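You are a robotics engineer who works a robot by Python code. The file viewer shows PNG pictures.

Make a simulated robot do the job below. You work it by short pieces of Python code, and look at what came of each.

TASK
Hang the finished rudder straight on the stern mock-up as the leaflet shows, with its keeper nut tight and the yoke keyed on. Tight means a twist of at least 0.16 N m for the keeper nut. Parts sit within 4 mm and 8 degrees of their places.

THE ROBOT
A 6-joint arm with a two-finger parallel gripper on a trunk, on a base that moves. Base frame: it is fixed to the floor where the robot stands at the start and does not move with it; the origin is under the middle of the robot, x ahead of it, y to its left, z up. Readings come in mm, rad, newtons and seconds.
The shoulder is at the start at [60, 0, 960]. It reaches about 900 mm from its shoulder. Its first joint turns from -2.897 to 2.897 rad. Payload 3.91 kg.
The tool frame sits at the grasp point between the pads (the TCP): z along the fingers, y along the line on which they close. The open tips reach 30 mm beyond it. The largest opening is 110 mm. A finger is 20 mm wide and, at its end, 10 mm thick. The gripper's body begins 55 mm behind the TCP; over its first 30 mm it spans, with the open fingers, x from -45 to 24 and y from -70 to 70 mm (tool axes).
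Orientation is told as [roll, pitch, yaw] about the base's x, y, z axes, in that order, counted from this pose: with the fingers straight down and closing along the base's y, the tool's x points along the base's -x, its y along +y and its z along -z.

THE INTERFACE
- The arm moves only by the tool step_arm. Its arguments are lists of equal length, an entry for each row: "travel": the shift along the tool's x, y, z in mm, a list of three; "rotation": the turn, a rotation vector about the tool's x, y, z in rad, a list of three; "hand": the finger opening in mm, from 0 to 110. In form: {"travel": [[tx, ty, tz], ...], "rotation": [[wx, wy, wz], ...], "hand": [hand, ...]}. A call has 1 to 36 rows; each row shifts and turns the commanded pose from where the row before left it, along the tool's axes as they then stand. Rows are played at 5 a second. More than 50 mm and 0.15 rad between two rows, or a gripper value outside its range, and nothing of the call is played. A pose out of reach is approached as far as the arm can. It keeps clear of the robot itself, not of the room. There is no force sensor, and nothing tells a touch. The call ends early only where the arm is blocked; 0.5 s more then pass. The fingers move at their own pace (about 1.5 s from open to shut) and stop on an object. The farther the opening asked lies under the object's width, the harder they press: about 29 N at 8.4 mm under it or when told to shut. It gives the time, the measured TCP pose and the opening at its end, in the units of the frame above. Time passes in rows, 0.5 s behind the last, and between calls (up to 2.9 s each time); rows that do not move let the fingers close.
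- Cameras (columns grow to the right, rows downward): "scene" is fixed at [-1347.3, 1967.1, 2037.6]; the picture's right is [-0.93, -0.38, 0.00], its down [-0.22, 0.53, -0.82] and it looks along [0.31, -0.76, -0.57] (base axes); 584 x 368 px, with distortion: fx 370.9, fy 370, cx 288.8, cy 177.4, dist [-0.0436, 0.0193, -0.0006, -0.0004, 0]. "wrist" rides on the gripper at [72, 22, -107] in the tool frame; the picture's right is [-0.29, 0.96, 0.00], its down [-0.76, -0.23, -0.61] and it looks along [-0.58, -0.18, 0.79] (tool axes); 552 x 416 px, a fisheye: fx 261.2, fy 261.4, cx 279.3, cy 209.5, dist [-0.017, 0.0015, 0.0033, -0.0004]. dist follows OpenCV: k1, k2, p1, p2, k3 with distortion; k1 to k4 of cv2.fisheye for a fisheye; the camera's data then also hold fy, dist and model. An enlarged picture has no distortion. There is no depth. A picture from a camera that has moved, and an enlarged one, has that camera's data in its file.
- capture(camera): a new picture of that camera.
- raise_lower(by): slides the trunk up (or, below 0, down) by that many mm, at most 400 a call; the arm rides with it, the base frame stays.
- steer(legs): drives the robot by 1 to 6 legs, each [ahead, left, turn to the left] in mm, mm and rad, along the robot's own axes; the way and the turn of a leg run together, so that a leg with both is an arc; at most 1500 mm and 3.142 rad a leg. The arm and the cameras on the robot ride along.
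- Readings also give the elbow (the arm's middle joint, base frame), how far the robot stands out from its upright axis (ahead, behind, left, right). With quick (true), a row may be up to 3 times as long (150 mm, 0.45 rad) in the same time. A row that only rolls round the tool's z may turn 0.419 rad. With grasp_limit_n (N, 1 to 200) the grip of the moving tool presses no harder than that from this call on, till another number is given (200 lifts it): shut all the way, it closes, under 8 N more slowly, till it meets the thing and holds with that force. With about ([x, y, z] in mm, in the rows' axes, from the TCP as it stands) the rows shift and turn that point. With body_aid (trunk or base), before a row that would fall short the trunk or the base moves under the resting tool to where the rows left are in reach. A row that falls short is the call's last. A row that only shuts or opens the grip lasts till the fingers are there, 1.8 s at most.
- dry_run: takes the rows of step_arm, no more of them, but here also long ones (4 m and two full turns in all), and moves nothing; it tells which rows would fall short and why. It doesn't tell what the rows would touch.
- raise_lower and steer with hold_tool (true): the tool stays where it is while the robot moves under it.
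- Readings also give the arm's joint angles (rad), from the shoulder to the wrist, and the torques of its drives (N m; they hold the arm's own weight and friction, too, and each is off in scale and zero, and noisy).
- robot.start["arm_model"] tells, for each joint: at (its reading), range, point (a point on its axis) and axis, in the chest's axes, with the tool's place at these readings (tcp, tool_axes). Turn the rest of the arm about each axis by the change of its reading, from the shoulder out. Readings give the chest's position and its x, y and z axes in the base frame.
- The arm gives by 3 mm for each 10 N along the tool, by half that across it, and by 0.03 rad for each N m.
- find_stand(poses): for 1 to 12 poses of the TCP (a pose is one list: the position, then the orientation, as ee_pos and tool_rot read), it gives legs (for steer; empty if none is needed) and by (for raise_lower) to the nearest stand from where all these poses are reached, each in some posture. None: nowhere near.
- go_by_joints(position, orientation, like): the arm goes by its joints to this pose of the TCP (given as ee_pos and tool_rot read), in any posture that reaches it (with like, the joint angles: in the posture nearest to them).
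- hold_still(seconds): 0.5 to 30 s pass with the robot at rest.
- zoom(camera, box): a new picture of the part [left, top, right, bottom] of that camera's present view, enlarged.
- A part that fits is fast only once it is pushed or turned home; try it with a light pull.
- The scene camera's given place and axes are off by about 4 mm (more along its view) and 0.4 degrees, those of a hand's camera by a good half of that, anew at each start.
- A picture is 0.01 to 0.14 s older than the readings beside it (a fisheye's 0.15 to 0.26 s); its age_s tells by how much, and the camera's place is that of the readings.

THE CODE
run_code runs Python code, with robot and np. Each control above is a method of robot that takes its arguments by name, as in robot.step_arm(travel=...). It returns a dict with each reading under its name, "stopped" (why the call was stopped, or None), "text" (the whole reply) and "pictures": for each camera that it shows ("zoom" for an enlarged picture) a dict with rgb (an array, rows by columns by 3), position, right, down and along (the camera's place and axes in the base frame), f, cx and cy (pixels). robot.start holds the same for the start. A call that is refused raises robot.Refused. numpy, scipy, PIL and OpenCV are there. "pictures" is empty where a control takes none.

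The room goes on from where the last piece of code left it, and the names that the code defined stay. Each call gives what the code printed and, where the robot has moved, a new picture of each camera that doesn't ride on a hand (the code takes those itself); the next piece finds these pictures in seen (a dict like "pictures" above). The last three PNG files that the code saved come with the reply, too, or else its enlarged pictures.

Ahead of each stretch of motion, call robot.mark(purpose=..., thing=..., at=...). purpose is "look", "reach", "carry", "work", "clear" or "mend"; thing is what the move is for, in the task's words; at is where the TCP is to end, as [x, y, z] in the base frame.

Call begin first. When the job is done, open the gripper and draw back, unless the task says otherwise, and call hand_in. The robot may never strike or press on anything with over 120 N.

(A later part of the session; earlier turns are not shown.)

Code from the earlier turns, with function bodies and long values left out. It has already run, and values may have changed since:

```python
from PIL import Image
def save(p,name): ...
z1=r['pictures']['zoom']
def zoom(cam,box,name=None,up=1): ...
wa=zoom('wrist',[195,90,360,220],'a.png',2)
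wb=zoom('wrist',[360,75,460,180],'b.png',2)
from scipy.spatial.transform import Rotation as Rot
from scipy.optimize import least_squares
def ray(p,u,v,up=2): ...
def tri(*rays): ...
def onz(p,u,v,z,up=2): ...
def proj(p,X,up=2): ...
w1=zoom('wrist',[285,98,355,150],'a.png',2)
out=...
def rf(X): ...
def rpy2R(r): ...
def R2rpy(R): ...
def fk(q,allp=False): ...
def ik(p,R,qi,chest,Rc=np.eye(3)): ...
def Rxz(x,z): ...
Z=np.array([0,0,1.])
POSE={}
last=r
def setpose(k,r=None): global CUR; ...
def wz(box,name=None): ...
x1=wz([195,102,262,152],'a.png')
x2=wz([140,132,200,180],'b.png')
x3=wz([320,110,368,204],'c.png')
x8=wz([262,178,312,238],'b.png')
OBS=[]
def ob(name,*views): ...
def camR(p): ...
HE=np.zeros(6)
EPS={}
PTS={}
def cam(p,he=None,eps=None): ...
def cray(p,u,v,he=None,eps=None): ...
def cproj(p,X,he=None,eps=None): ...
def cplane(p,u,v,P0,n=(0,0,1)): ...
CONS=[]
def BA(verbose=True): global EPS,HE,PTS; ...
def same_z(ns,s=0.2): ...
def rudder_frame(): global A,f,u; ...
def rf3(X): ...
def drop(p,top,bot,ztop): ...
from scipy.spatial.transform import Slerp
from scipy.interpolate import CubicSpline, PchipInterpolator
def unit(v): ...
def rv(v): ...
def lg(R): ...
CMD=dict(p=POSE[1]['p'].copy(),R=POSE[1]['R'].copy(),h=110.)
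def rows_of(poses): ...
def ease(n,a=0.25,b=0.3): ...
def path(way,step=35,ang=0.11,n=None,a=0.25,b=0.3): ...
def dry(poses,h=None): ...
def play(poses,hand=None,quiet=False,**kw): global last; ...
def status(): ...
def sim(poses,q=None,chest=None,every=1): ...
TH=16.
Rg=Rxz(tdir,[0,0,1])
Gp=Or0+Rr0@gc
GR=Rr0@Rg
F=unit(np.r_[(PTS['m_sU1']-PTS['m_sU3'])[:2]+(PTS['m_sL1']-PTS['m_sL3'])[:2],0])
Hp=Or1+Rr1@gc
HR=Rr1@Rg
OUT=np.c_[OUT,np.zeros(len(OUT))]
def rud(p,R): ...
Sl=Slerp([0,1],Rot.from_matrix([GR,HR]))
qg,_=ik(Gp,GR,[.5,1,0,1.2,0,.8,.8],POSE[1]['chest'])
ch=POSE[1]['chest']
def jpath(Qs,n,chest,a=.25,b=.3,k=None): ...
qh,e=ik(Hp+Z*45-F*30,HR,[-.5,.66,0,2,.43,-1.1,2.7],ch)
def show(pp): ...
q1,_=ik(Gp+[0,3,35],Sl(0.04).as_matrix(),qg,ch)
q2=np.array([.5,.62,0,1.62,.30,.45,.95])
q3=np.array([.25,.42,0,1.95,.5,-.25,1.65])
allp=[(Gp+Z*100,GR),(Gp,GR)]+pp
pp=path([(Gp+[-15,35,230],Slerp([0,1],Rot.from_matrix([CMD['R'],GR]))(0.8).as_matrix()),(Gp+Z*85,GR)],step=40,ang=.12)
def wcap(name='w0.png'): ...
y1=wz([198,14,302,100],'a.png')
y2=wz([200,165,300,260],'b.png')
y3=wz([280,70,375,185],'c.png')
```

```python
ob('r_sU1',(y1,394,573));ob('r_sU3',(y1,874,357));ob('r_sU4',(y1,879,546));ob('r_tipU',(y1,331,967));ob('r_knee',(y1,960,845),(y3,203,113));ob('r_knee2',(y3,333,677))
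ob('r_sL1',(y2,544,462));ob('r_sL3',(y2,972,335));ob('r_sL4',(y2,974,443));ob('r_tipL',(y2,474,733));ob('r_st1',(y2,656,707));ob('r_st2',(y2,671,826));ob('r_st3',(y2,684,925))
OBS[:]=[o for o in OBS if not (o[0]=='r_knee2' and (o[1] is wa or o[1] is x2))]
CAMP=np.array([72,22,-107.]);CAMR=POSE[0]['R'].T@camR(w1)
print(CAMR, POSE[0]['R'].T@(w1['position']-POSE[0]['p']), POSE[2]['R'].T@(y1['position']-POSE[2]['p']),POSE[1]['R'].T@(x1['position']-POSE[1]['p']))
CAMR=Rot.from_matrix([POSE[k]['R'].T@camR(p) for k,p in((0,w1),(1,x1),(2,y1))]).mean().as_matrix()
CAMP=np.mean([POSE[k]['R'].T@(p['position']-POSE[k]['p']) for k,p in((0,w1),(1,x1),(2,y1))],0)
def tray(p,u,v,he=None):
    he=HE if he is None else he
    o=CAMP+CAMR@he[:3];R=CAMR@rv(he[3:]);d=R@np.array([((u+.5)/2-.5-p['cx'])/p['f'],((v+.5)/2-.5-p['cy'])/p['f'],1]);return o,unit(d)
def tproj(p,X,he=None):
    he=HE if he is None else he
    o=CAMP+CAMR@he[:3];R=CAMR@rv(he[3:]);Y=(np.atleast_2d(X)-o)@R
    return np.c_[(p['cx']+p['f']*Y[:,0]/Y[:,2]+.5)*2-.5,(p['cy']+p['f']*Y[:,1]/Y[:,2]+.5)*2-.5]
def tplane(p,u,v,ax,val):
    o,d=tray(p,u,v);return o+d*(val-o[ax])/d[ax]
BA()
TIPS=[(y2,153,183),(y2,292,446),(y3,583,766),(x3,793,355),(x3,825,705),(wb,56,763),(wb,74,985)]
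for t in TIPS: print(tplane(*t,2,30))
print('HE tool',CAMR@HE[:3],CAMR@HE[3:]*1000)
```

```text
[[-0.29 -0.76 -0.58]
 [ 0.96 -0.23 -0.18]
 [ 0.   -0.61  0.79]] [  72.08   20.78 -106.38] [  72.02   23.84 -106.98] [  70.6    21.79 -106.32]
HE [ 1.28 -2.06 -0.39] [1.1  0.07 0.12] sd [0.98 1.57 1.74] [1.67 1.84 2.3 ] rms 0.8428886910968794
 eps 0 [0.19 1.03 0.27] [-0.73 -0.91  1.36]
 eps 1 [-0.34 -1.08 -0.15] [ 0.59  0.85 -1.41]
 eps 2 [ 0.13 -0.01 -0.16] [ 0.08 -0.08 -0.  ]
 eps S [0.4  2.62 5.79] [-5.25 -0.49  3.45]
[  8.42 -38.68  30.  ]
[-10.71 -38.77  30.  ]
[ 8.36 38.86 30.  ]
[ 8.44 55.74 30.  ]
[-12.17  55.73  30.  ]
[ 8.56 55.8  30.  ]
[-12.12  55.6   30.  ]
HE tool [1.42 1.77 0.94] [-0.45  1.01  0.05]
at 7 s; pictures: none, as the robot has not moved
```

```python
import inspect
SIGP,SIGR=0.8,0.0015
def BA(verbose=True,fixpts=False):
    global HE,EPS,PTS
    names=sorted({o[0] for o in OBS if len({q[1]['pose'] for q in OBS if q[0]==o[0]})>1})
    O=[o for o in OBS if o[0] in names];keys=sorted({o[1]['pose'] for o in O},key=str)
    pics={id(o[1]):o[1] for o in O};kp={k:[p for p in pics.values() if p['pose']==k][0] for k in keys}
    X0=np.array([PTS[n] if n in PTS else tri(*[cray(*o[1:]) for o in O if o[0]==n])[0] for n in names])
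    ni=np.array([names.index(o[0]) for o in O]);uv=np.array([o[2:] for o in O],float)
    grp={i:np.array([j for j,o in enumerate(O) if id(o[1])==i]) for i in pics}
    def unpack(x): return x[:6],{k:x[6+6*i:12+6*i] for i,k in enumerate(keys)},x[6+6*len(keys):].reshape(-1,3)
    def res(x):
        he,eps,X=unpack(x);r=np.zeros((len(O),2))
        for i,g in grp.items(): r[g]=(cproj(pics[i],X[ni[g]],he,eps)-uv[g])/1.5
        pr=[he[:3]/2.0,he[3:]/0.004]
        for k in keys:
            if k=='S': pr+=[eps[k][:3]/5,eps[k][3:]/0.007]
            else:
                pr+=[eps[k][:3]/SIGP,eps[k][3:]/SIGR]
                tp,tR=toolpose(kp[k],eps);pr+=[(tp-POSE[k]['p'])/SIGP,lg(tR@POSE[k]['R'].T)/SIGR]
        D=dict(zip(names,X))
        for c in CONS: pr.append(np.atleast_1d(c(D,he,eps)))
        return np.r_[r.ravel(),np.concatenate(pr)]
    x0=np.r_[HE,np.concatenate([EPS.get(k,np.zeros(6)) for k in keys]),X0.ravel()]
    sc_=np.r_[np.tile([1,1,1,.002,.002,.002],1+len(keys)),np.ones(X0.size)]
    s=least_squares(res,x0,x_scale=sc_,loss='soft_l1',f_scale=2.0,max_nfev=25)
    HE,EPS,X=unpack(s.x);PTS=dict(zip(names,X))
    r=s.fun[:2*len(O)].reshape(-1,2)*1.5
    if verbose:
        C=np.linalg.inv(s.jac.T@s.jac);sd=np.sqrt(np.diag(C))
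        print('HE tool',CAMR@HE[:3],CAMR@HE[3:]*1000,'sd',sd[:3],sd[3:6]*1000,'rms',np.sqrt((r**2).mean()))
        for k in keys: print(' eps',k,EPS[k][:3],EPS[k][3:]*1000)
        for o,e in zip(O,r):
            if np.linalg.norm(e)>4: print('  big',o[0],o[1]['pose'],e)
CAMP=np.array([71.8,22.,-106.8])
def toolpose(p,eps=None):
    o,R=cam(p,np.zeros(6),eps);tR=R@CAMR.T;return o-tR@CAMP,tR
def tipcon(D,he,eps):
    r=[]
    for (p,a,b),(x,y) in zip(TIPS[:5],[(9.7,-38.5),(-9.7,-38.5),(9.7,38.5),(9.7,55.5),(-9.7,55.5)]):
        o,d=tray(p,a,b,he);X=o+d*(29.5-o[2])/d[2];r+=[(X[0]-x)/1.5,(X[1]-y)/0.8]
    return np.array(r)
CONS.append(tipcon)
BA()
for t in TIPS: print(tplane(*t,2,29.5))
ZT=PTS['r_knee'][2];ZTAB=PTS['spot1'][2];print('ZT',ZT,'table',ZTAB)
A=PTS['r_shF'].copy()
E=np.array([cplane(y1,326,2,ZT),cplane(y1,376,335,ZT),cplane(y1,415,582,ZT),cplane(y1,489,1100,ZT),cplane(y2,491,2,ZT),cplane(y2,562,465,ZT),cplane(y2,643,1024,ZT)])
u=unit(E[0]-E[-1]);f=np.cross(Z,u);A=A+f*((E.mean(0)-A)@f);A[2]=ZT;print([(rf3(e)[:2]) for e in E],u)
for n,X in PTS.items():
    if n[:2]=='r_' or n[:2]=='sp' or n[:4]=='rack': print(n,rf3(X))
print('thick',drop(y3,(333,677),(324,622),ZT))
print('spine',[rf3(cplane(y3,*q,ZTAB+8)) for q in [(451,2),(420,705),(621,2),(553,830)]])
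tp,tR=toolpose(y1);print(tp,tp-CMD['p'],lg(tR@CMD['R'].T)*1000)
```

```text
HE tool [2.3  1.8  1.31] [ 0.31  1.55 -1.23] sd [0.49 0.59 0.96] [1.51 1.69 2.29] rms 0.8357603612146243
 eps 0 [0.11 1.55 0.49] [-0.46 -0.8   1.26]
 eps 1 [-0.79 -0.72 -0.08] [ 1.2   0.75 -1.4 ]
 eps 2 [-0.62 -0.37 -0.11] [-0.23  0.84  0.16]
 eps S [-0.06  2.27  5.7 ] [-5.66  0.32  3.85]
[  9.81 -38.53  29.5 ]
[ -9.22 -38.59  29.5 ]
[ 9.88 38.66 29.5 ]
[ 9.98 55.44 29.5 ]
[-10.51  55.46  29.5 ]
[10.1 55.5 29.5]
[-10.46  55.33  29.5 ]
ZT 708.7935286779577 table 680.6616834125787
[array([  0.06, -40.53]), array([  0.04, -58.69]), array([ -0.14, -74.06]), array([   0.14, -113.09]), array([   0.01, -167.97]), array([  -0.16, -214.05]), array([   0.06, -287.87])] [-0.11  0.99  0.  ]
r_h1 [-16.41  17.65  -0.56]
r_h2 [-16.47  31.58  -0.36]
r_h3 [-26.99  31.49  -0.37]
r_h4 [-27.1   17.55  -0.49]
r_knee [-43.51 -94.74   0.  ]
r_knee2 [ -55.47 -144.71    0.01]
r_sL1 [   1.17 -212.65    1.25]
r_sL3 [ -37.53 -202.5    -0.97]
r_sL4 [ -37.33 -212.85    0.75]
r_sU1 [  1.22 -73.33   0.84]
r_sU3 [-37.54 -61.94  -0.02]
r_sU4 [-37.54 -73.54  -0.45]
r_shA [-43.17   0.02  -0.06]
r_shF [-0.33 -0.   -0.09]
r_shFb [  0.14   0.21 -13.97]
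r_st1 [  -5.8  -243.31    0.02]
r_st2 [  -5.77 -259.24   -0.01]
r_st3 [  -5.75 -273.4    -0.02]
r_st4 [  -5.85 -289.18   -0.02]
r_st5 [  -5.9  -303.46   -0.01]
r_t1 [-5.52 45.61  0.63]
r_t2 [-8.82 51.86 -0.2 ]
r_t3 [-33.9   51.82   0.8 ]
r_t4 [-37.11  46.34   0.74]
r_tipL [  14.57 -253.25   -8.8 ]
r_tipU [  14.77 -103.07   -9.41]
rackscrew [-75.45 -29.74 -15.66]
spine1 [-66.69 -37.37 -21.53]
spine2 [-81.58 -36.96 -19.52]
spot1 [-62.92 120.65 -28.13]
spot2 [-120.52  204.03  -28.12]
thick (np.float64(15.505862921510811), array([0.2, 0.2]))
spine [array([-66.91, -89.73, -20.13]), array([ -66.94, -156.  ,  -20.13]), array([-82.4 , -90.5 , -20.13]), array([ -82.86, -171.64,  -20.13])]
[533.09 -10.47 804.72] [ 1.36 -0.58  0.75] [0.62 1.12 0.41]
at 7 s; pictures: none, as the robot has not moved
```

```python
Rr0=np.c_[f,u,np.cross(f,u)];Or0=A-np.array([0,0,TH/2])
al=np.radians(13.5);tdir=np.array([np.sin(al),np.cos(al),0]);cdir=np.array([np.cos(al),-np.sin(al),0])
gc=np.array([-54.9,-142.3,0])+tdir*10+cdir*28.2+np.array([0,0,-21.3]);Rg=Rxz(tdir,[0,0,1])
Gp=Or0+Rr0@gc;GR=Rr0@Rg;print(Gp)
OFF=np.array([0.8,-0.7,0.7])  # actual minus commanded
robot.mark(purpose='reach',thing='rudder',at=Gp.round(1).tolist())
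pp=path([(Gp-OFF+Z*30,GR),(Gp-OFF,GR)],step=22,a=.2,b=.5)
play(pp,np.linspace(76,72,len(pp)))
setpose(3)
w=wcap()
y4=wz([205,150,365,260],'a.png')
```

```text
[526.18  -4.95 722.09]
t 8.8 stopped None pos [525.5  -5.3 721.2] err [ 0.12 -1.05 -0.19] rot err mrad [ 2.22 -0.27 -0.57] grip 72.2
   q [0.49 0.93 0.   1.5  0.   0.71 0.73] tau [  0.62 -19.27  -0.11  -4.06   0.04   0.07   0.06] chest [50.5, 217.6, 960.3]
at 9 s; pictures: scene, w0.png, a.png
```

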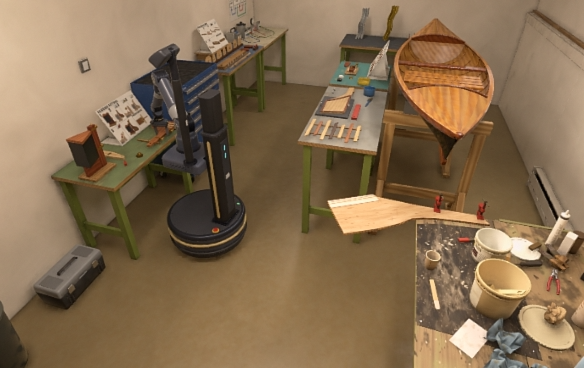

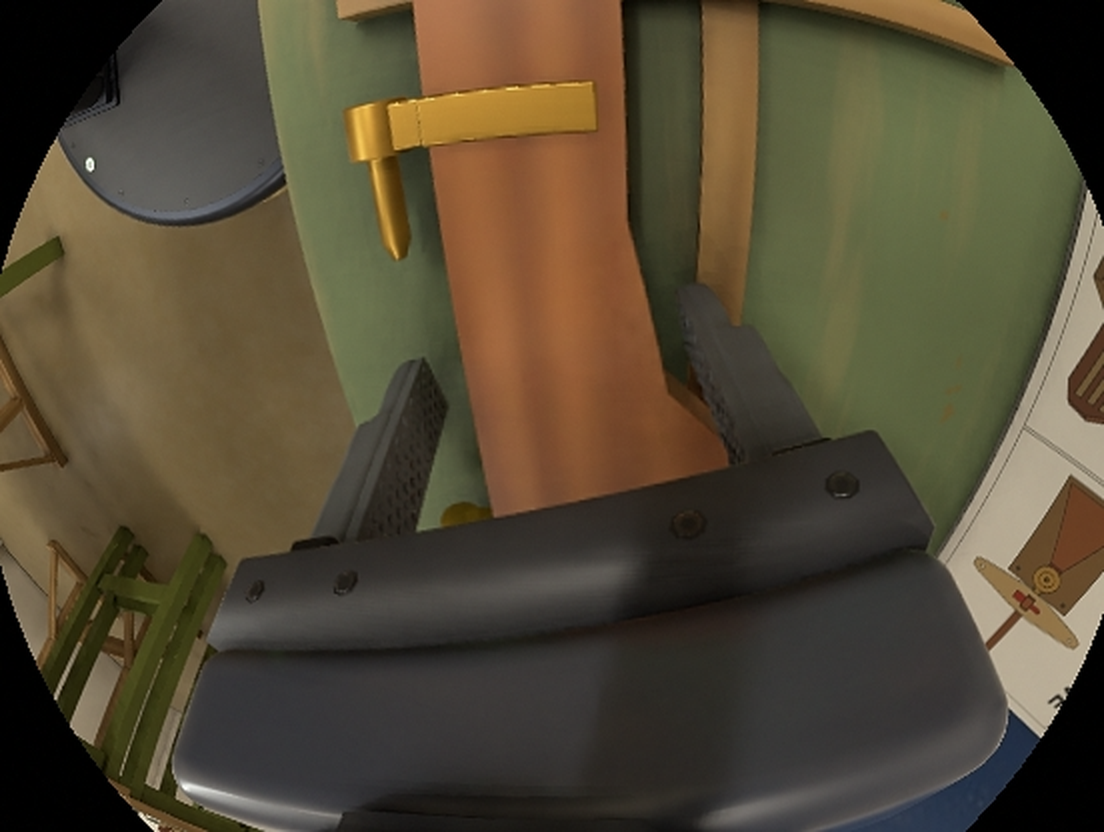

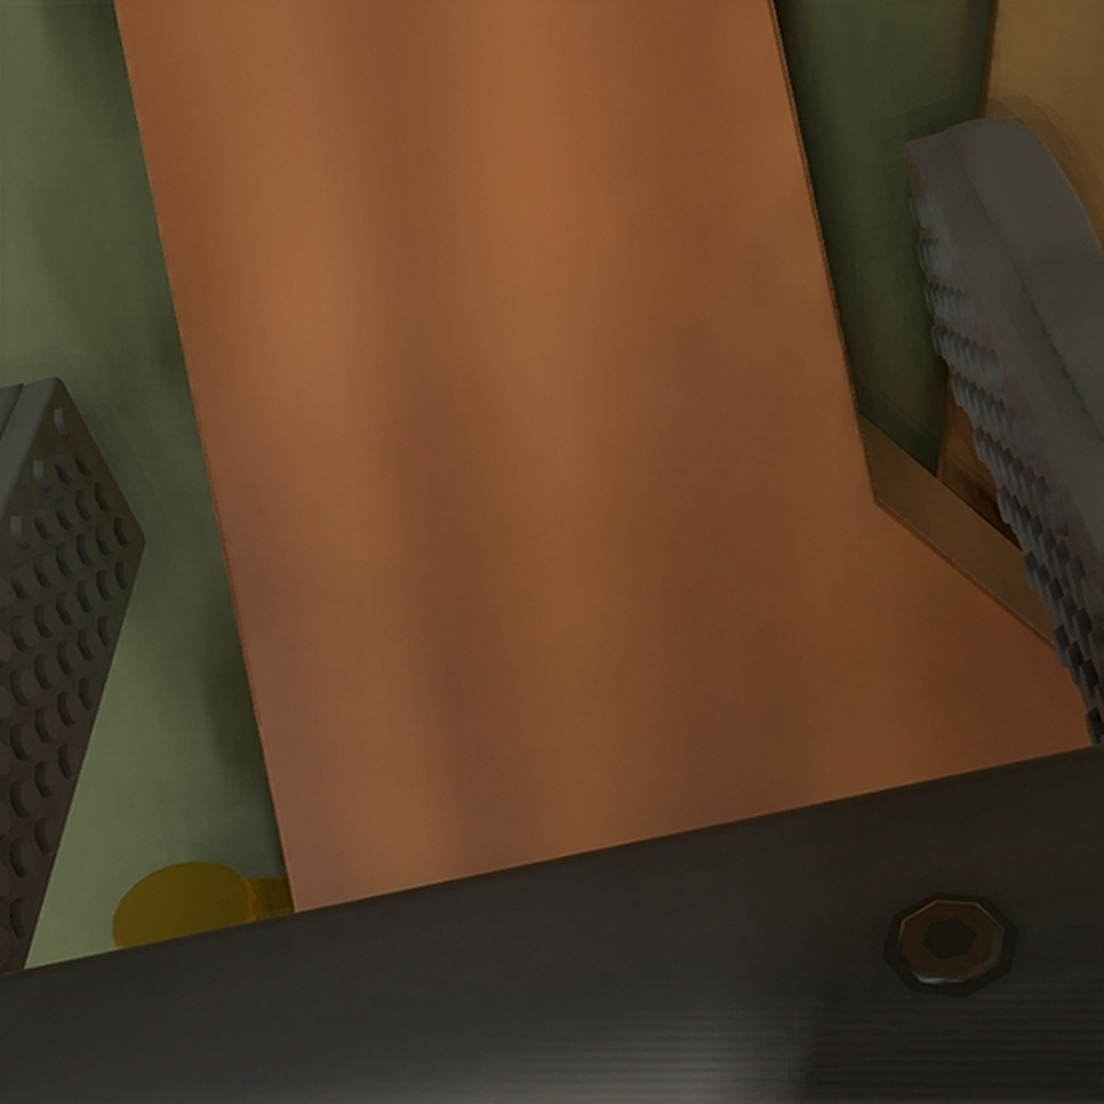

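```python
y5=wz([165,28,325,140],'a.png')
for n in ['r_sU1','r_sU3','r_sU4','r_tipU','r_knee']: print(n,cproj(y5,PTS[n]))
print(cproj(y4,PTS['r_knee2']))
print(tplane(y4,875,499,2,13.0),tplane(y4,861,411,2,29.0),tplane(y4,58,379,2,29.5),tplane(y4,145,541,2,29.5),tplane(y4,908,145,2,29.5))
```

```text
r_sU1 [[359.   576.15]]
r_sU3 [[888.58 340.66]]
r_sU4 [[892.05 540.33]]
r_tipU [[324.42 941.69]]
r_knee [[971.67 838.82]]
[[850.09 524.37]]
[-12.86  29.46  13.  ] [-14.47  30.61  29.  ] [  9.72 -38.86  29.5 ] [ -9.35 -38.81  29.5 ] [ 9.74 38.76 29.5 ]
at 9 s; pictures: a.png
```

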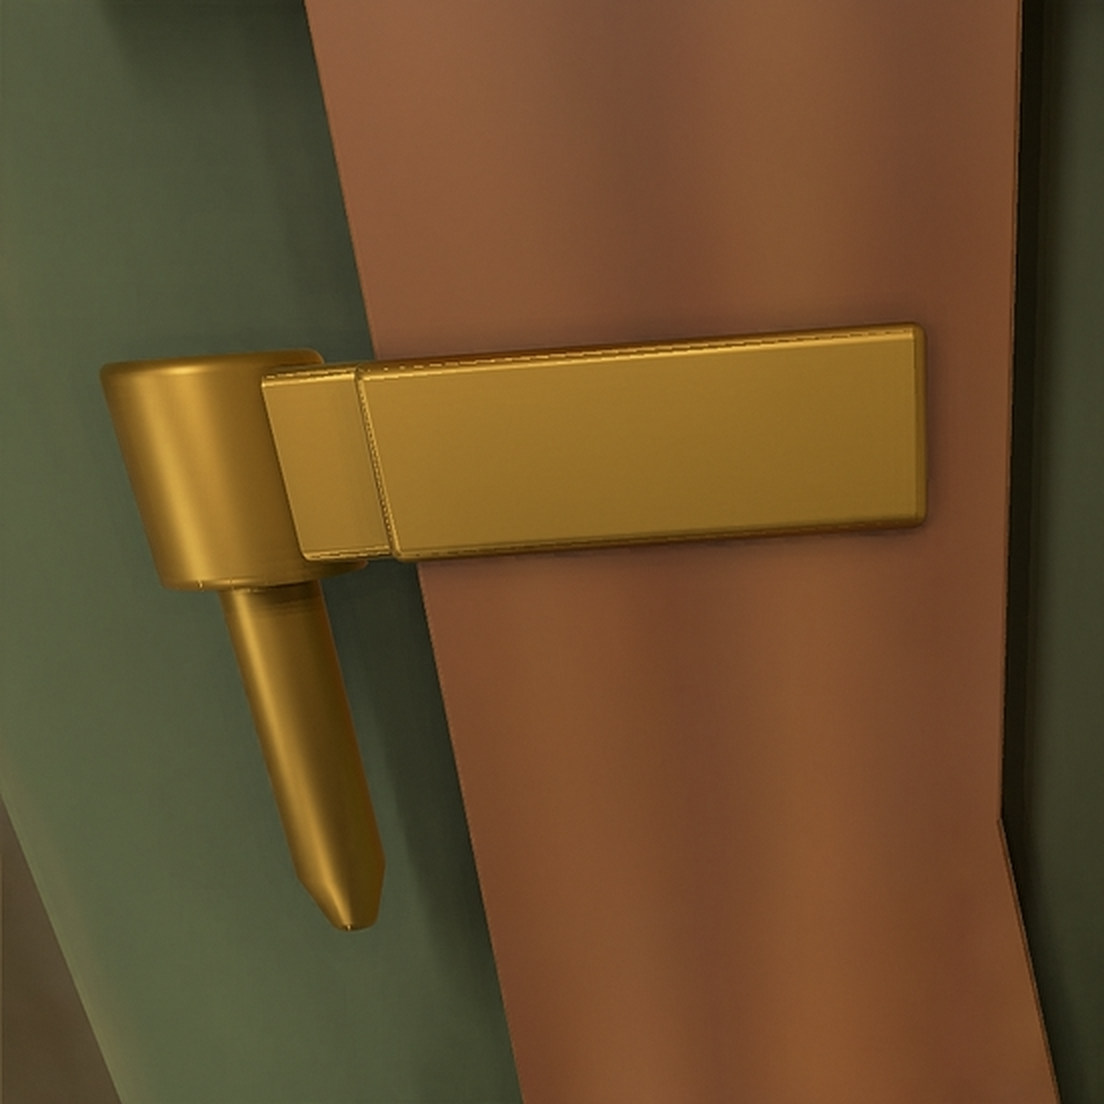

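```python
ob('r_sU1',(y5,396,560));ob('r_sU3',(y5,922,324));ob('r_sU4',(y5,925,524));ob('r_tipU',(y5,354,929));ob('r_knee',(y5,998,821));ob('r_knee2',(y4,875,499))
play([(CMD['p'],CMD['R'])],0)
setpose(4)
y6=wz([165,28,325,140],'a.png');y7=wz([205,150,365,260],'b.png')
```

```text
t 9.9 stopped None pos [525.7  -5.6 720.7] err [ 0.32 -1.35 -0.69] rot err mrad [-0.34  0.94 -0.57] grip 56.2
   q [0.49 0.93 0.   1.5  0.   0.71 0.73] tau [  0.92 -19.15  -0.11  -5.36   0.     0.07   0.03] chest [50.5, 217.6, 960.3]
at 10 s; pictures: scene, a.png, b.png
```

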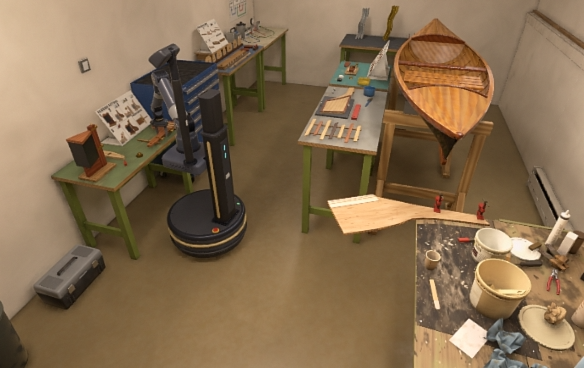

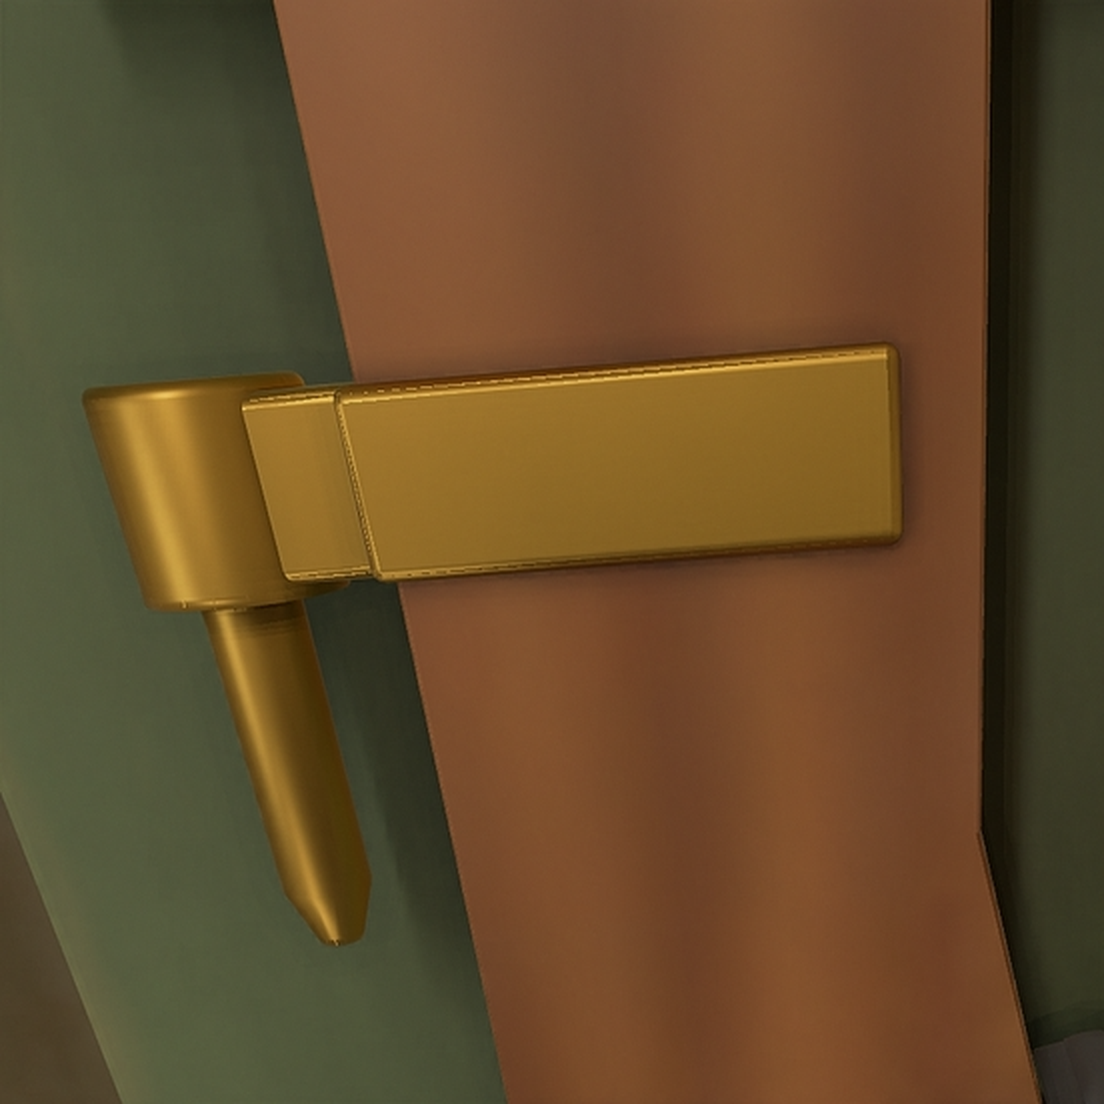

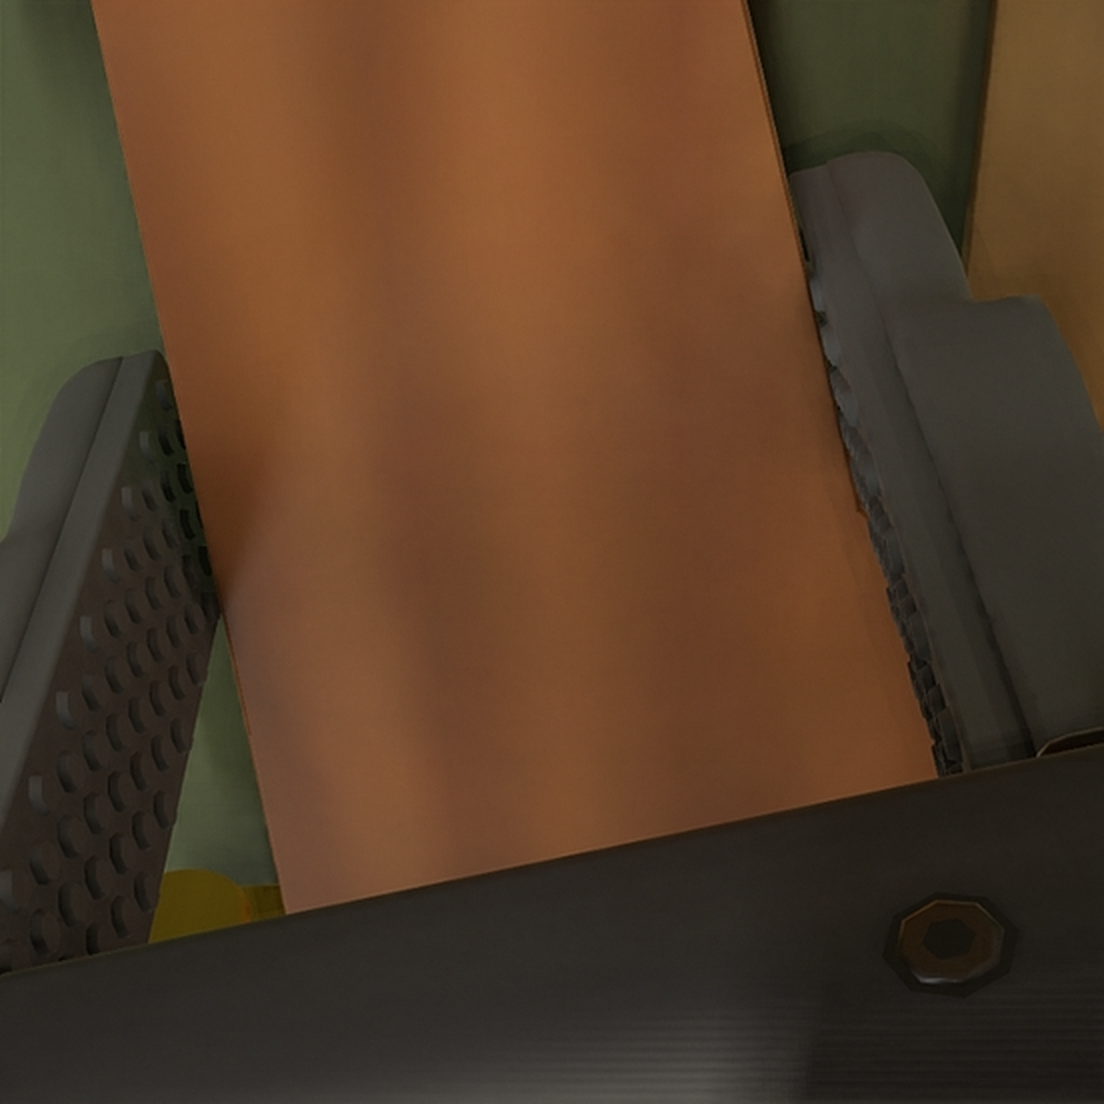

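```python
BA()
ch=np.array(last['chest position'])
F=unit(np.r_[(PTS['m_sU1']-PTS['m_sU3'])[:2]+(PTS['m_sL1']-PTS['m_sL3'])[:2],0]);S=np.cross(F,Z);print('F',F,np.degrees(np.arctan2(-F[0],F[1])),PTS['gudU'],PTS['gudL'],PTS['stud'])
Rr1=np.c_[F,Z,S];Or1=PTS['gudU']-Rr1@np.array([14.7,-74.2,0]);Hp=Or1+Rr1@gc;HR=Rr1@Rg;print(Hp)
Sl=Slerp([0,1],Rot.from_matrix([GR,HR]))
L1=(CMD['p']+[0,2,35],rv(-Rr0[:,0]*0.05)@GR)
print(rud(*L1)[:,2])
robot.mark(purpose='carry',thing='rudder',at=Hp.round(1).tolist())
pp=path([L1],step=10,a=.4,b=.3)
play(pp)
y8=wz([165,28,325,140],'a.png')
s=zoom('scene',[120,95,195,160],'b.png',2)
```

```text
HE tool [2.25 1.63 1.41] [-0.3   1.2  -1.51] sd [0.48 0.58 0.95] [1.4  1.64 2.27] rms 0.8526475776606391
 eps 0 [0.18 1.41 0.49] [-0.71 -0.86  1.31]
 eps 1 [-0.72 -0.67 -0.03] [ 1.06  0.71 -1.28]
 eps 2 [ 0.03 -0.24 -0.59] [0.   0.78 0.51]
 eps 3 [-1.61 -0.78  1.48] [-0.79  0.58  0.07]
 eps S [-0.48  2.79  6.52] [-5.15  0.25  3.81]
F [-0.11  0.99  0.  ] 6.450535223691133 [615.71 471.71 979.92] [615.68 471.92 840.23] [ 613.11  500.06 1009.85]
[599.02 429.73 914.96]
[742.08 744.67 744.67 742.08 737.33 734.78 732.78 730.78 728.38 725.78 724.63 724.68 725.28 729.38 731.58 739.03]
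t 11.6 stopped None pos [525.3  -4.  756.8] err [-0.08 -1.75  0.41] rot err mrad [-1.08 -1.79  1.08] grip 55.9
   q [0.51 0.86 0.   1.49 0.06 0.82 0.68] tau [  0.75 -20.19  -0.04  -5.43   0.14  -0.09   0.01] chest [50.5, 217.5, 960.3]
at 12 s; pictures: scene, a.png, b.png
```

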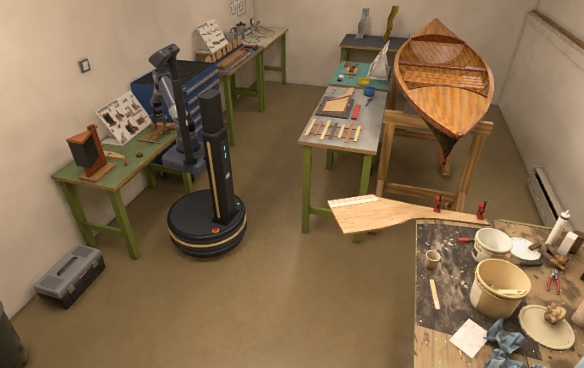

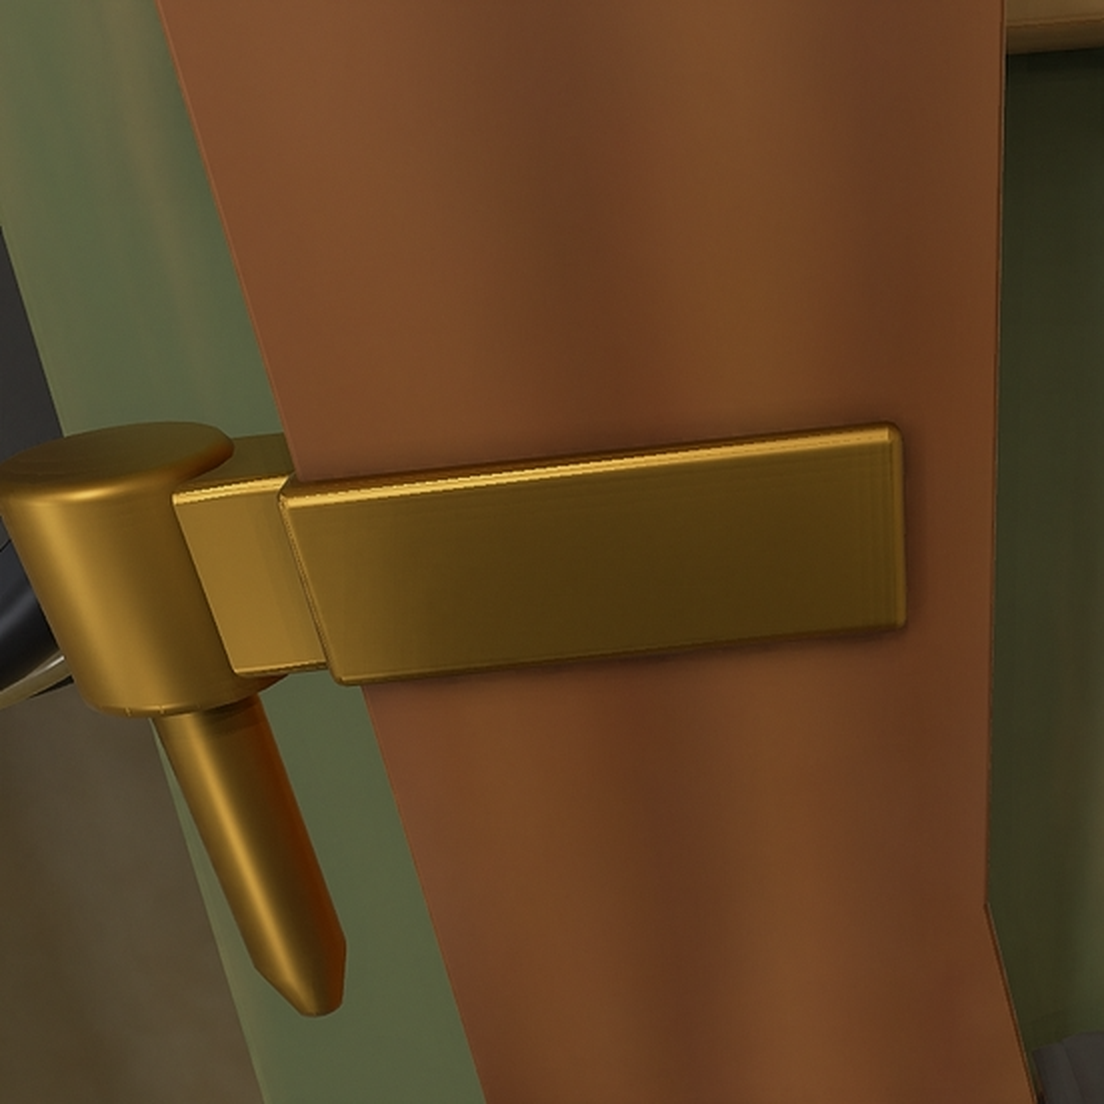

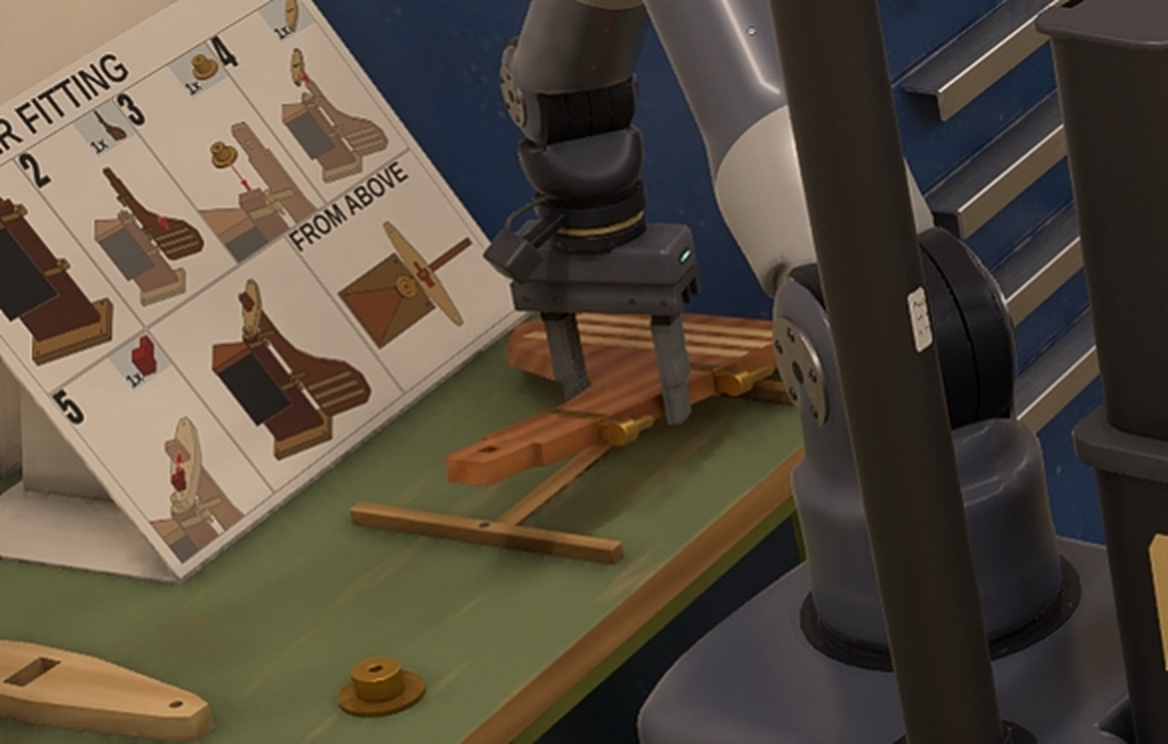

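```python
setpose(5)
A=PTS['r_shF'].copy();ZT=PTS['r_knee'][2];ZTAB=PTS['spot1'][2]
E=np.array([cplane(y1,326,2,ZT),cplane(y1,376,335,ZT),cplane(y1,415,582,ZT),cplane(y1,489,1100,ZT),cplane(y2,491,2,ZT),cplane(y2,562,465,ZT),cplane(y2,643,1024,ZT)])
u=unit(E[0]-E[-1]);f=np.cross(Z,u);A=A+f*((E.mean(0)-A)@f);A[2]=ZT
Rr0=np.c_[f,u,np.cross(f,u)];Or0=A-np.array([0,0,TH/2])
RM={n:Rr0.T@(X-Or0) for n,X in PTS.items() if n[:2]=='r_'}
for n in RM: print(n,RM[n])
EDG={'front':(np.array([0,0,-8.]),np.array([0,1.,0])),'aft':(RM['r_knee'],np.array([0,1.,0])),'slope':(RM['r_knee'],unit(RM['r_knee2']-RM['r_knee']))}
def fitrud(pts,lines,x0=None):
    def res(x):
        R=rv(x[3:])@Rg.T;t=x[:3];r=[]
        T=lambda X:R@(X-gc)+t
        for n,p,a,b in pts: r+=list(tproj(p,T(RM[n]))[0]-[a,b])
        for n,p,a,b in lines:
            P0,d=EDG[n];o,dd=tray(p,a,b);nn=unit(np.cross(T(P0)-o,R@d));r.append(nn@dd*p['f']*2)
        return np.array(r)
    s=least_squares(res,np.zeros(6) if x0 is None else x0,x_scale=[1,1,1,.01,.01,.01]);C=np.linalg.inv(s.jac.T@s.jac)*1.5**2
    print('t',s.x[:3],'rot deg',np.degrees(s.x[3:]),'sd',np.sqrt(np.diag(C))[:3],np.degrees(np.sqrt(np.diag(C))[3:]),'res',s.fun.round(1));return s.x
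h0=fitrud([('r_sU1',y6,378,581),('r_sU3',y6,897,344),('r_sU4',y6,901,542),('r_tipU',y6,344,944),('r_knee',y6,977,833),('r_knee2',y7,858,512)],[('front',y6,273,2),('front',y6,506,1101),('aft',y6,987,2),('front',y7,94,2),('front',y7,286,911)])
h1=fitrud([('r_sU1',y8,338,685),('r_sU3',y8,900,428),('r_sU4',y8,905,628),('r_tipU',y8,321,1012),('r_knee',y8,984,906)],[('front',y8,158,2),('front',y8,486,1101),('aft',y8,1001,2)])
def rudw(X,h,p=None,R=None):
    p=CMD['p'] if p is None else p;R=CMD['R'] if R is None else R
    return p+((np.atleast_2d(X)-gc)@(rv(h[3:])@Rg.T).T+h[:3])@R.T
print(rudw(OUT+[0,0,8],h1),ZTAB)
y9=wz([205,150,365,260],'b.png')
```

```text
r_h1 [-16.48  17.69  -7.66]
r_h2 [-16.54  31.63  -7.87]
r_h3 [-27.07  31.54  -7.86]
r_h4 [-27.18  17.59  -7.73]
r_knee [-43.58 -94.83  -8.  ]
r_knee2 [ -55.56 -144.82   -7.93]
r_sL1 [   1.16 -212.9    -9.29]
r_sL3 [ -37.6  -202.75   -7.07]
r_sL4 [ -37.39 -213.12   -8.79]
r_sU1 [  1.19 -73.38  -9.02]
r_sU3 [-37.59 -61.94  -8.24]
r_sU4 [-37.66 -73.59  -7.72]
r_shA [-43.34   0.01  -7.93]
r_shF [-0.42  0.   -7.9 ]
r_shFb [0.09 0.24 5.79]
r_st1 [  -5.82 -243.63   -8.01]
r_st2 [  -5.79 -259.59   -7.98]
r_st3 [  -5.76 -273.76   -7.97]
r_st4 [  -5.86 -289.56   -7.96]
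r_st5 [  -5.91 -303.85   -7.97]
r_t1 [-5.58 45.69 -8.87]
r_t2 [-8.88 51.94 -8.04]
r_t3 [-33.99  51.89  -9.05]
r_t4 [-37.2   46.4   -8.98]
r_tipL [  14.58 -253.55    0.79]
r_tipU [  14.76 -103.24    1.12]
t [-1.31 -0.4  -0.37] rot deg [ 0.13 -0.43 -0.49] sd [0.07 0.11 0.18] [0.3  0.21 0.05] res [-0.1 -0.3 -1.2  1.4 -0.3 -0.4 -1.9 -1.7  1.9  1.4  1.7 -0.6 -1.1 -2.   0.8  1.5  0.5]
t [-6.69 -0.71 -1.72] rot deg [ 0.01  9.43 -1.44] sd [0.06 0.11 0.37] [0.3  0.31 0.08] res [ 2.5  2.6 -1.4 -0.9 -0.9 -1.9 -2.1 -2.1  2.1  2.2 -0.5  0.8  0.1]
[[ 482.58  128.55  759.09]
 [ 480.93  179.66  769.78]
 [ 512.6   184.05  768.66]
 [ 525.14  134.45  757.59]
 [ 537.21   42.33  737.74]
 [ 556.55   -5.34  726.63]
 [ 602.21  -38.5   716.84]
 [ 684.51  -66.59  705.75]
 [ 717.33 -109.43  694.78]
 [ 713.04 -161.36  684.3 ]
 [ 681.31 -188.46  680.72]
 [ 540.62 -206.97  685.91]
 [ 525.23 -197.25  688.9 ]
 [ 499.98 -119.8   706.56]
 [ 484.49  -78.51  716.1 ]
 [ 465.57   65.97  747.23]] 680.0177796363372
at 12 s; pictures: b.png
```

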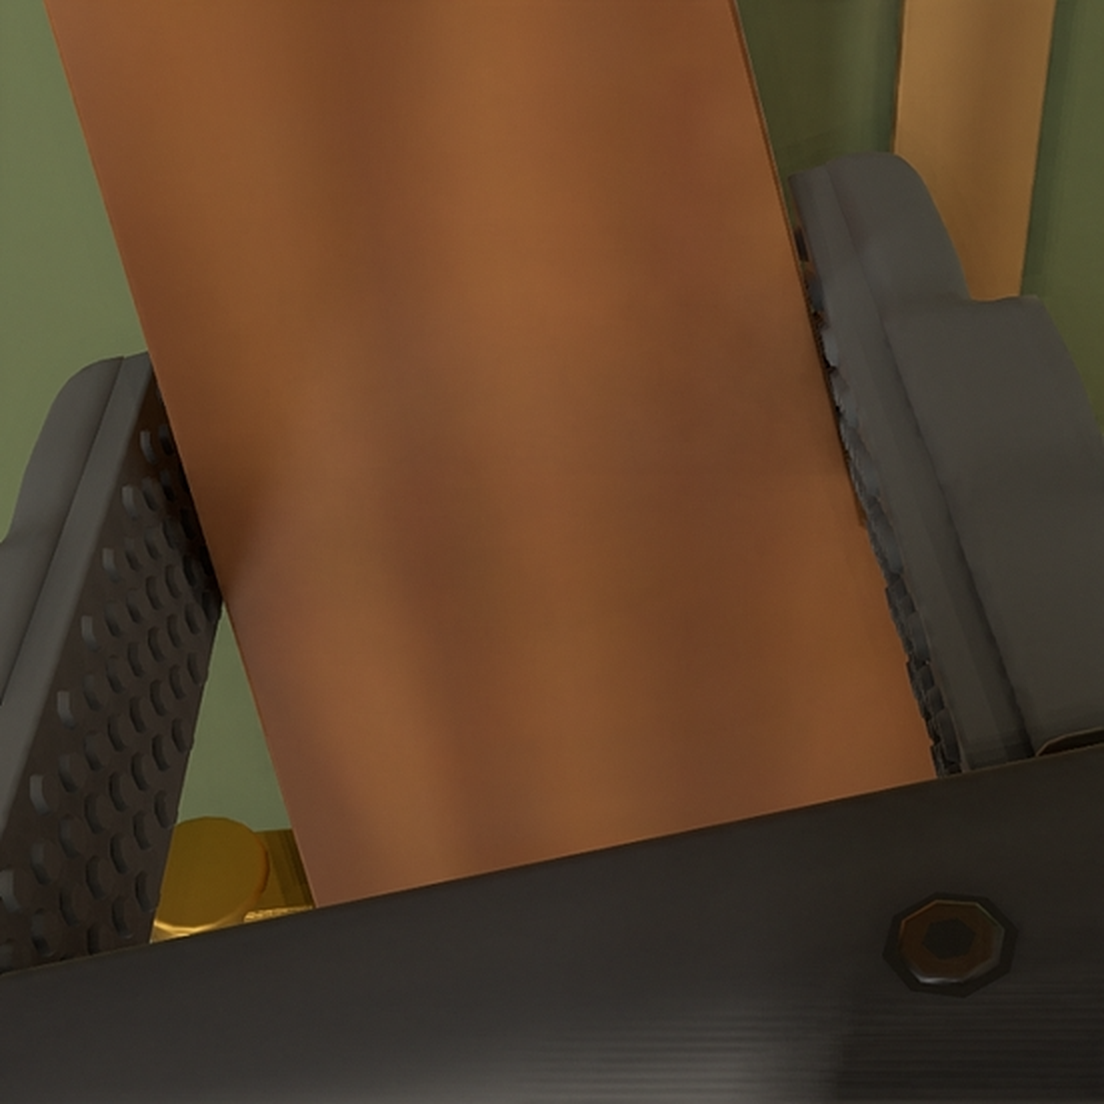

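```python
print('table end',[cplane(wa,*q,ZTAB) for q in [(5,556),(60,637),(300,985),(355,1066)]])
print('table front',[cplane(wa,*q,ZTAB) for q in [(5,500),(550,240),(1100,12)]])
print('handle',tri(cray(wa,17,368),cray(x2,144,157)))
print('cab bottom',tri(cray(wa,180,290),cray(x2,575,5)))
print('leaflet bottom',[cplane(wa,*q,ZTAB+3) for q in [(353,980),(1100,716)]],cplane(x8,714,64,ZTAB+3))
print('bar2',[Rr0.T@(cplane(y2,*q,ZTAB+12)-Or0) for q in [(402,720),(416,799),(594,714)]],'bar1 end',[Rr0.T@(cplane(wa,*q,ZTAB+12)-Or0) for q in [(877,688),(901,680)]])
Xc=cplane(wa,5,556,ZTAB)
for gap in (10,30,50):
    P0=Xc-u*gap
    print(gap,'cab top front',cplane(z1,469*2,36*2,P0,u),'back',cplane(z1,311*2,10*2,P0,u),'front edge low',cplane(z1,505*2,290*2,P0,u))
Lb=cplane(wa,353,980,ZTAB+3)
print('leaflet top',cplane(z1,311*2,34*2,Lb,u), cplane(z1,201*2,96*2,cplane(x8,714,64,ZTAB+3),u))
# finger clearance to the upper gudgeon
def tool2rud(X,h): return (np.atleast_2d(X)-h[:3])@(rv(h[3:])@Rg.T)+gc
for h in (h0,h1):
    print(tool2rud([[10,-28,30],[10,-38,30],[10,-28,10],[10,-38,10],[-10,-28,30],[-10,-28,10]],h))
```

```text
table end [array([ 495.59, -241.49,  680.02]), array([ 538.05, -237.07,  680.02]), array([ 760.83, -212.04,  680.02]), array([ 824.34, -205.35,  680.02])]
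table front [array([ 472.57, -228.7 ,  680.02]), array([438.96,  26.78, 680.02]), array([421.83, 238.15, 680.02])]
handle (array([ 491.89, -335.77,  354.48]), array([0.41, 0.41]))
cab bottom (array([ 498.62, -245.57,  274.03]), array([4.89, 4.89]))
leaflet bottom [array([ 763.49, -182.3 ,  683.02]), array([713.67, 212.44, 683.02])] [710.71 233.75 683.02]
bar2 [array([  23.41, -257.97,    7.84]), array([  23.65, -269.26,    7.84]), array([   3.22, -258.12,    7.84])] bar1 end [array([-174.06,  -35.48,    7.84]), array([-174.32,  -24.28,    7.84])]
10 cab top front [ 474.19 -253.88  971.44] back [ 932.71 -203.99  991.51] front edge low [ 497.93 -251.3   188.35]
30 cab top front [ 489.33 -272.35  962.53] back [ 951.65 -222.05  982.77] front edge low [ 513.26 -269.75  172.94]
50 cab top front [ 504.46 -290.82  953.62] back [ 970.6  -240.11  974.03] front edge low [ 528.59 -288.2   157.52]
leaflet top [ 913.59 -165.97  942.15] [860.99 250.1  948.27]
[[   4.28 -134.12    9.04]
 [  14.02 -136.37    9.06]
 [   4.28 -134.27  -10.96]
 [  14.03 -136.52  -10.94]
 [  -0.22 -153.6     9.19]
 [  -0.22 -153.76  -10.81]]
[[   3.82 -133.83   12.79]
 [  13.6  -135.92   12.81]
 [   4.55 -130.64   -6.94]
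 [  14.33 -132.73   -6.92]
 [  -0.3  -153.13    9.51]
 [   0.43 -149.93  -10.22]]
at 12 s; pictures: none, as the robot has not moved
```

```python
print([Rr0.T@(cplane(wa,*q,ZT)-Or0) for q in out[9:]], Rr0.T@(cplane(x2,3,745,ZT)-Or0),Rr0.T@(cplane(x2,3,842,ZT)-Or0))
OL=np.array([[0,0],[-5,52],[-37,52],[-43,0],[-43.5,-95],[-55.5,-145],[-97,-185],[-174,-224],[-201,-272],[-190,-323],[-155,-346],[-14,-345.5],[0,-333]],float)
def samp(P,d=6):
    o=[]
    for a,b in zip(P,np.roll(P,-1,0)):
        n=int(np.linalg.norm(b-a)/d)+1;o+=[a+(b-a)*i/n for i in range(n)]
    return np.array(o)
o2=samp(OL);RP=np.r_[np.c_[o2,np.full(len(o2),8)],np.c_[o2,np.full(len(o2),-8)]]
PIN=np.array([[14.7+r_*np.cos(t),uu,r_*np.sin(t)] for uu,r_ in [(-254,2),(-247,3.6),(-235,3.6),(-214,8),(-200,8),(-103,2),(-74,8),(-61,8)] for t in np.arange(8)*np.pi/4])
INN=np.array([[ff,uu,8] for ff in np.arange(-10,-150,-10) for uu in np.arange(-335,-225,10)])
RP=np.r_[RP,PIN,INN]
def boxpts(lo,hi): return np.array([[x,y,z] for x in np.linspace(lo[0],hi[0],3) for y in np.linspace(lo[1],hi[1],3) for z in np.linspace(lo[2],hi[2],3)])
GP=np.r_[boxpts([-45,-70,-110],[24,70,-55]),boxpts([55,0,-135],[95,45,-90]),boxpts([-50,-50,-255],[50,50,-110]),boxpts([-10,-45,-55],[10,45,30])]
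def dbox(X,lo,hi): return np.linalg.norm(np.maximum(0,np.maximum(np.array(lo)-X,X-np.array(hi))),axis=1).min()
def clear(X):
    Y=(X-Or0)@Rr0  # f,u,w(down); table at w=20
    rack=min(dbox(Y,[-175,-270,8],[24,-257,20]),dbox(Y,[-175,-36,8],[24,-24,20]),dbox(Y,[-83,-260,12],[-66,-30,20]))
    cab=dbox(Y,[-500,-900,-280],[70,-388,700])
    n=unit([-260,0,150.]);lf=((Y-[-235,0,20])@unit([260,0,-150.])).min()
    return np.array([rack,cab,lf])
print('cab in rudder frame',Rr0.T@(np.array([474,-254,971])-Or0),'table end',Rr0.T@(np.array([538,-237,680])-Or0),'leaflet',Rr0.T@(np.array([763,-182,683])-Or0))
Rnow=CMD['R']@rv(h1[3:])@Rg.T;Onow=rudw([0,0,0],h1)[0]
def Rend(psi,sig,eta):
    psi,sig,eta=np.radians([psi,sig,eta]);w=np.array([np.cos(psi)*np.sin(sig),np.sin(psi)*np.sin(sig),-np.cos(sig)])
    hz=np.array([-np.sin(psi),np.cos(psi),0]);up=np.cross(w,hz);uu=hz*np.cos(eta)+up*np.sin(eta);return np.c_[np.cross(uu,w),uu,w]
PIV=np.array([-8,-154,9.])  # pivot: finger tip corner (rudder frame)
def tool_from_rud(O,R,h): Rt=R@(rv(h[3:])@Rg.T).T; return O+R@gc-Rt@h[:3],Rt
def hmix(a): return h1+(hE-h1)*a
hE=h0+(h1-h0)*0.15+np.array([-0.6,0,0,0,0,0])
def standup(Rs,slide,n=40):
    k=np.r_[0,np.cumsum([np.linalg.norm(lg(a.T@b)) for a,b in zip(Rs[:-1],Rs[1:])])];Sl=Slerp(k/k[-1],Rot.from_matrix(Rs))
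    O=Onow.copy();R=Rnow;out=[];z0=(RP@R.T+O)[:,2].min()
    for s in np.linspace(0,1,n+1)[1:]:
        R2=Sl(s).as_matrix();i=np.argmin((RP@R2.T)[:,2]);c=O+R@RP[i];c=c+np.r_[slide,0]/n;c[2]=z0;O=c-R2@RP[i];R=R2;out.append((s,O,R,c))
    return out
def ev(Rs,slide):
    o=standup(Rs,slide);cr=[];cg=[];zg=[]
    for s,O,R,c in o:
        p,Rt=tool_from_rud(O,R,hmix(s));G_=GP@Rt.T+p;cr.append(clear(RP@R.T+O));cg.append(clear(G_));zg.append(G_[:,2].min()-ZTAB)
    return np.min(cr,0),np.min(cr[8:],0)[0],np.min(cg,0),min(zg),p,c
print(clear(RP@Rnow.T+Onow))
for psi in (25,35,45,55):
  for eta in (35,45,55):
    print(psi,eta,*ev([Rnow,Rend(psi,72,eta)],np.array([-5,22.])))
```

```text
[array([ -56.14, -144.94,   -8.  ]), array([ -97.1 , -185.12,   -8.  ]), array([-173.77, -224.79,   -8.  ]), array([-200.39, -272.7 ,   -8.  ]), array([-189.66, -323.93,   -8.  ]), array([-154.6 , -346.61,   -8.  ]), array([ -14.61, -345.18,   -8.  ]), array([  -1.32, -333.41,   -8.  ])] [   0.57 -331.06   -8.  ] [ -15.12 -345.97   -8.  ]
cab in rudder frame [  54.28 -381.09 -271.14] table end [ -11.18 -371.12   19.86] leaflet [-240.81 -340.78   16.86]
[ 4.88 45.57 36.08]
25 35 [ 4.85  0.   36.85] 5.58326390788104 [ 38.19 129.78 165.34] 42.146310087610686 [470.88 -30.79 816.94] [ 520.29 -169.61  681.38]
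25 45 [ 5.    0.   36.65] 7.02797417176038 [ 38.83 107.1  164.97] 43.079827175904825 [489.31 -48.83 839.24] [ 521.43 -167.73  681.38]
25 55 [ 5.17  0.   36.45] 8.316242948305748 [ 39.48  81.36 164.04] 43.83964375906919 [513.05 -68.03 859.12] [ 534.92 -180.23  681.38]
35 35 [ 5.28  7.98 37.14] 7.065329171058502 [ 38.74 111.33 166.25] 42.9379919630461 [447.2  -42.55 816.94] [ 519.96 -170.68  681.38]
35 45 [ 5.47  0.   36.93] 8.598635412186749 [ 39.37  88.3  165.86] 43.68642070604153 [468.8  -57.22 839.24] [ 521.09 -168.73  681.38]
35 55 [ 5.65  0.   36.71] 9.699962983696897 [ 39.99  62.25 165.48] 44.44693020187083 [493.97 -74.09 859.12] [ 534.99 -180.78  681.38]
45 35 [ 5.45 19.48 37.43] 8.35856148691573 [ 39.29  92.54 167.15] 43.545089809592355 [425.57 -58.48 816.94] [ 519.48 -172.03  681.38]
45 45 [ 5.63  2.55 37.2 ] 9.96175768681429 [ 39.89  69.42 166.75] 44.294547647581794 [449.56 -69.42 839.24] [ 520.42 -170.16  681.38]
45 55 [ 5.8   0.   36.97] 11.13199389920633 [ 40.48  42.24 166.34] 45.049398900859956 [476.14 -83.39 859.12] [ 535.07 -181.33  681.38]
55 35 [ 5.62 32.65 37.71] 9.848780235726842 [ 39.83  74.05 168.05] 44.15982334483249 [406.68 -78.17 816.94] [ 518.89 -173.68  681.38]
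55 45 [ 5.78 16.85 37.46] 11.225286285540808 [ 40.4   50.78 167.63] 44.90397442607093 [432.08 -85.4  839.24] [ 519.35 -172.31  681.38]
55 55 [ 5.94  1.81 37.21] 12.607902714064934 [ 40.96  22.14 167.2 ] 45.64693192036452 [460.1  -95.66 859.12] [ 535.14 -181.88  681.38]
at 12 s; pictures: none, as the robot has not moved
```

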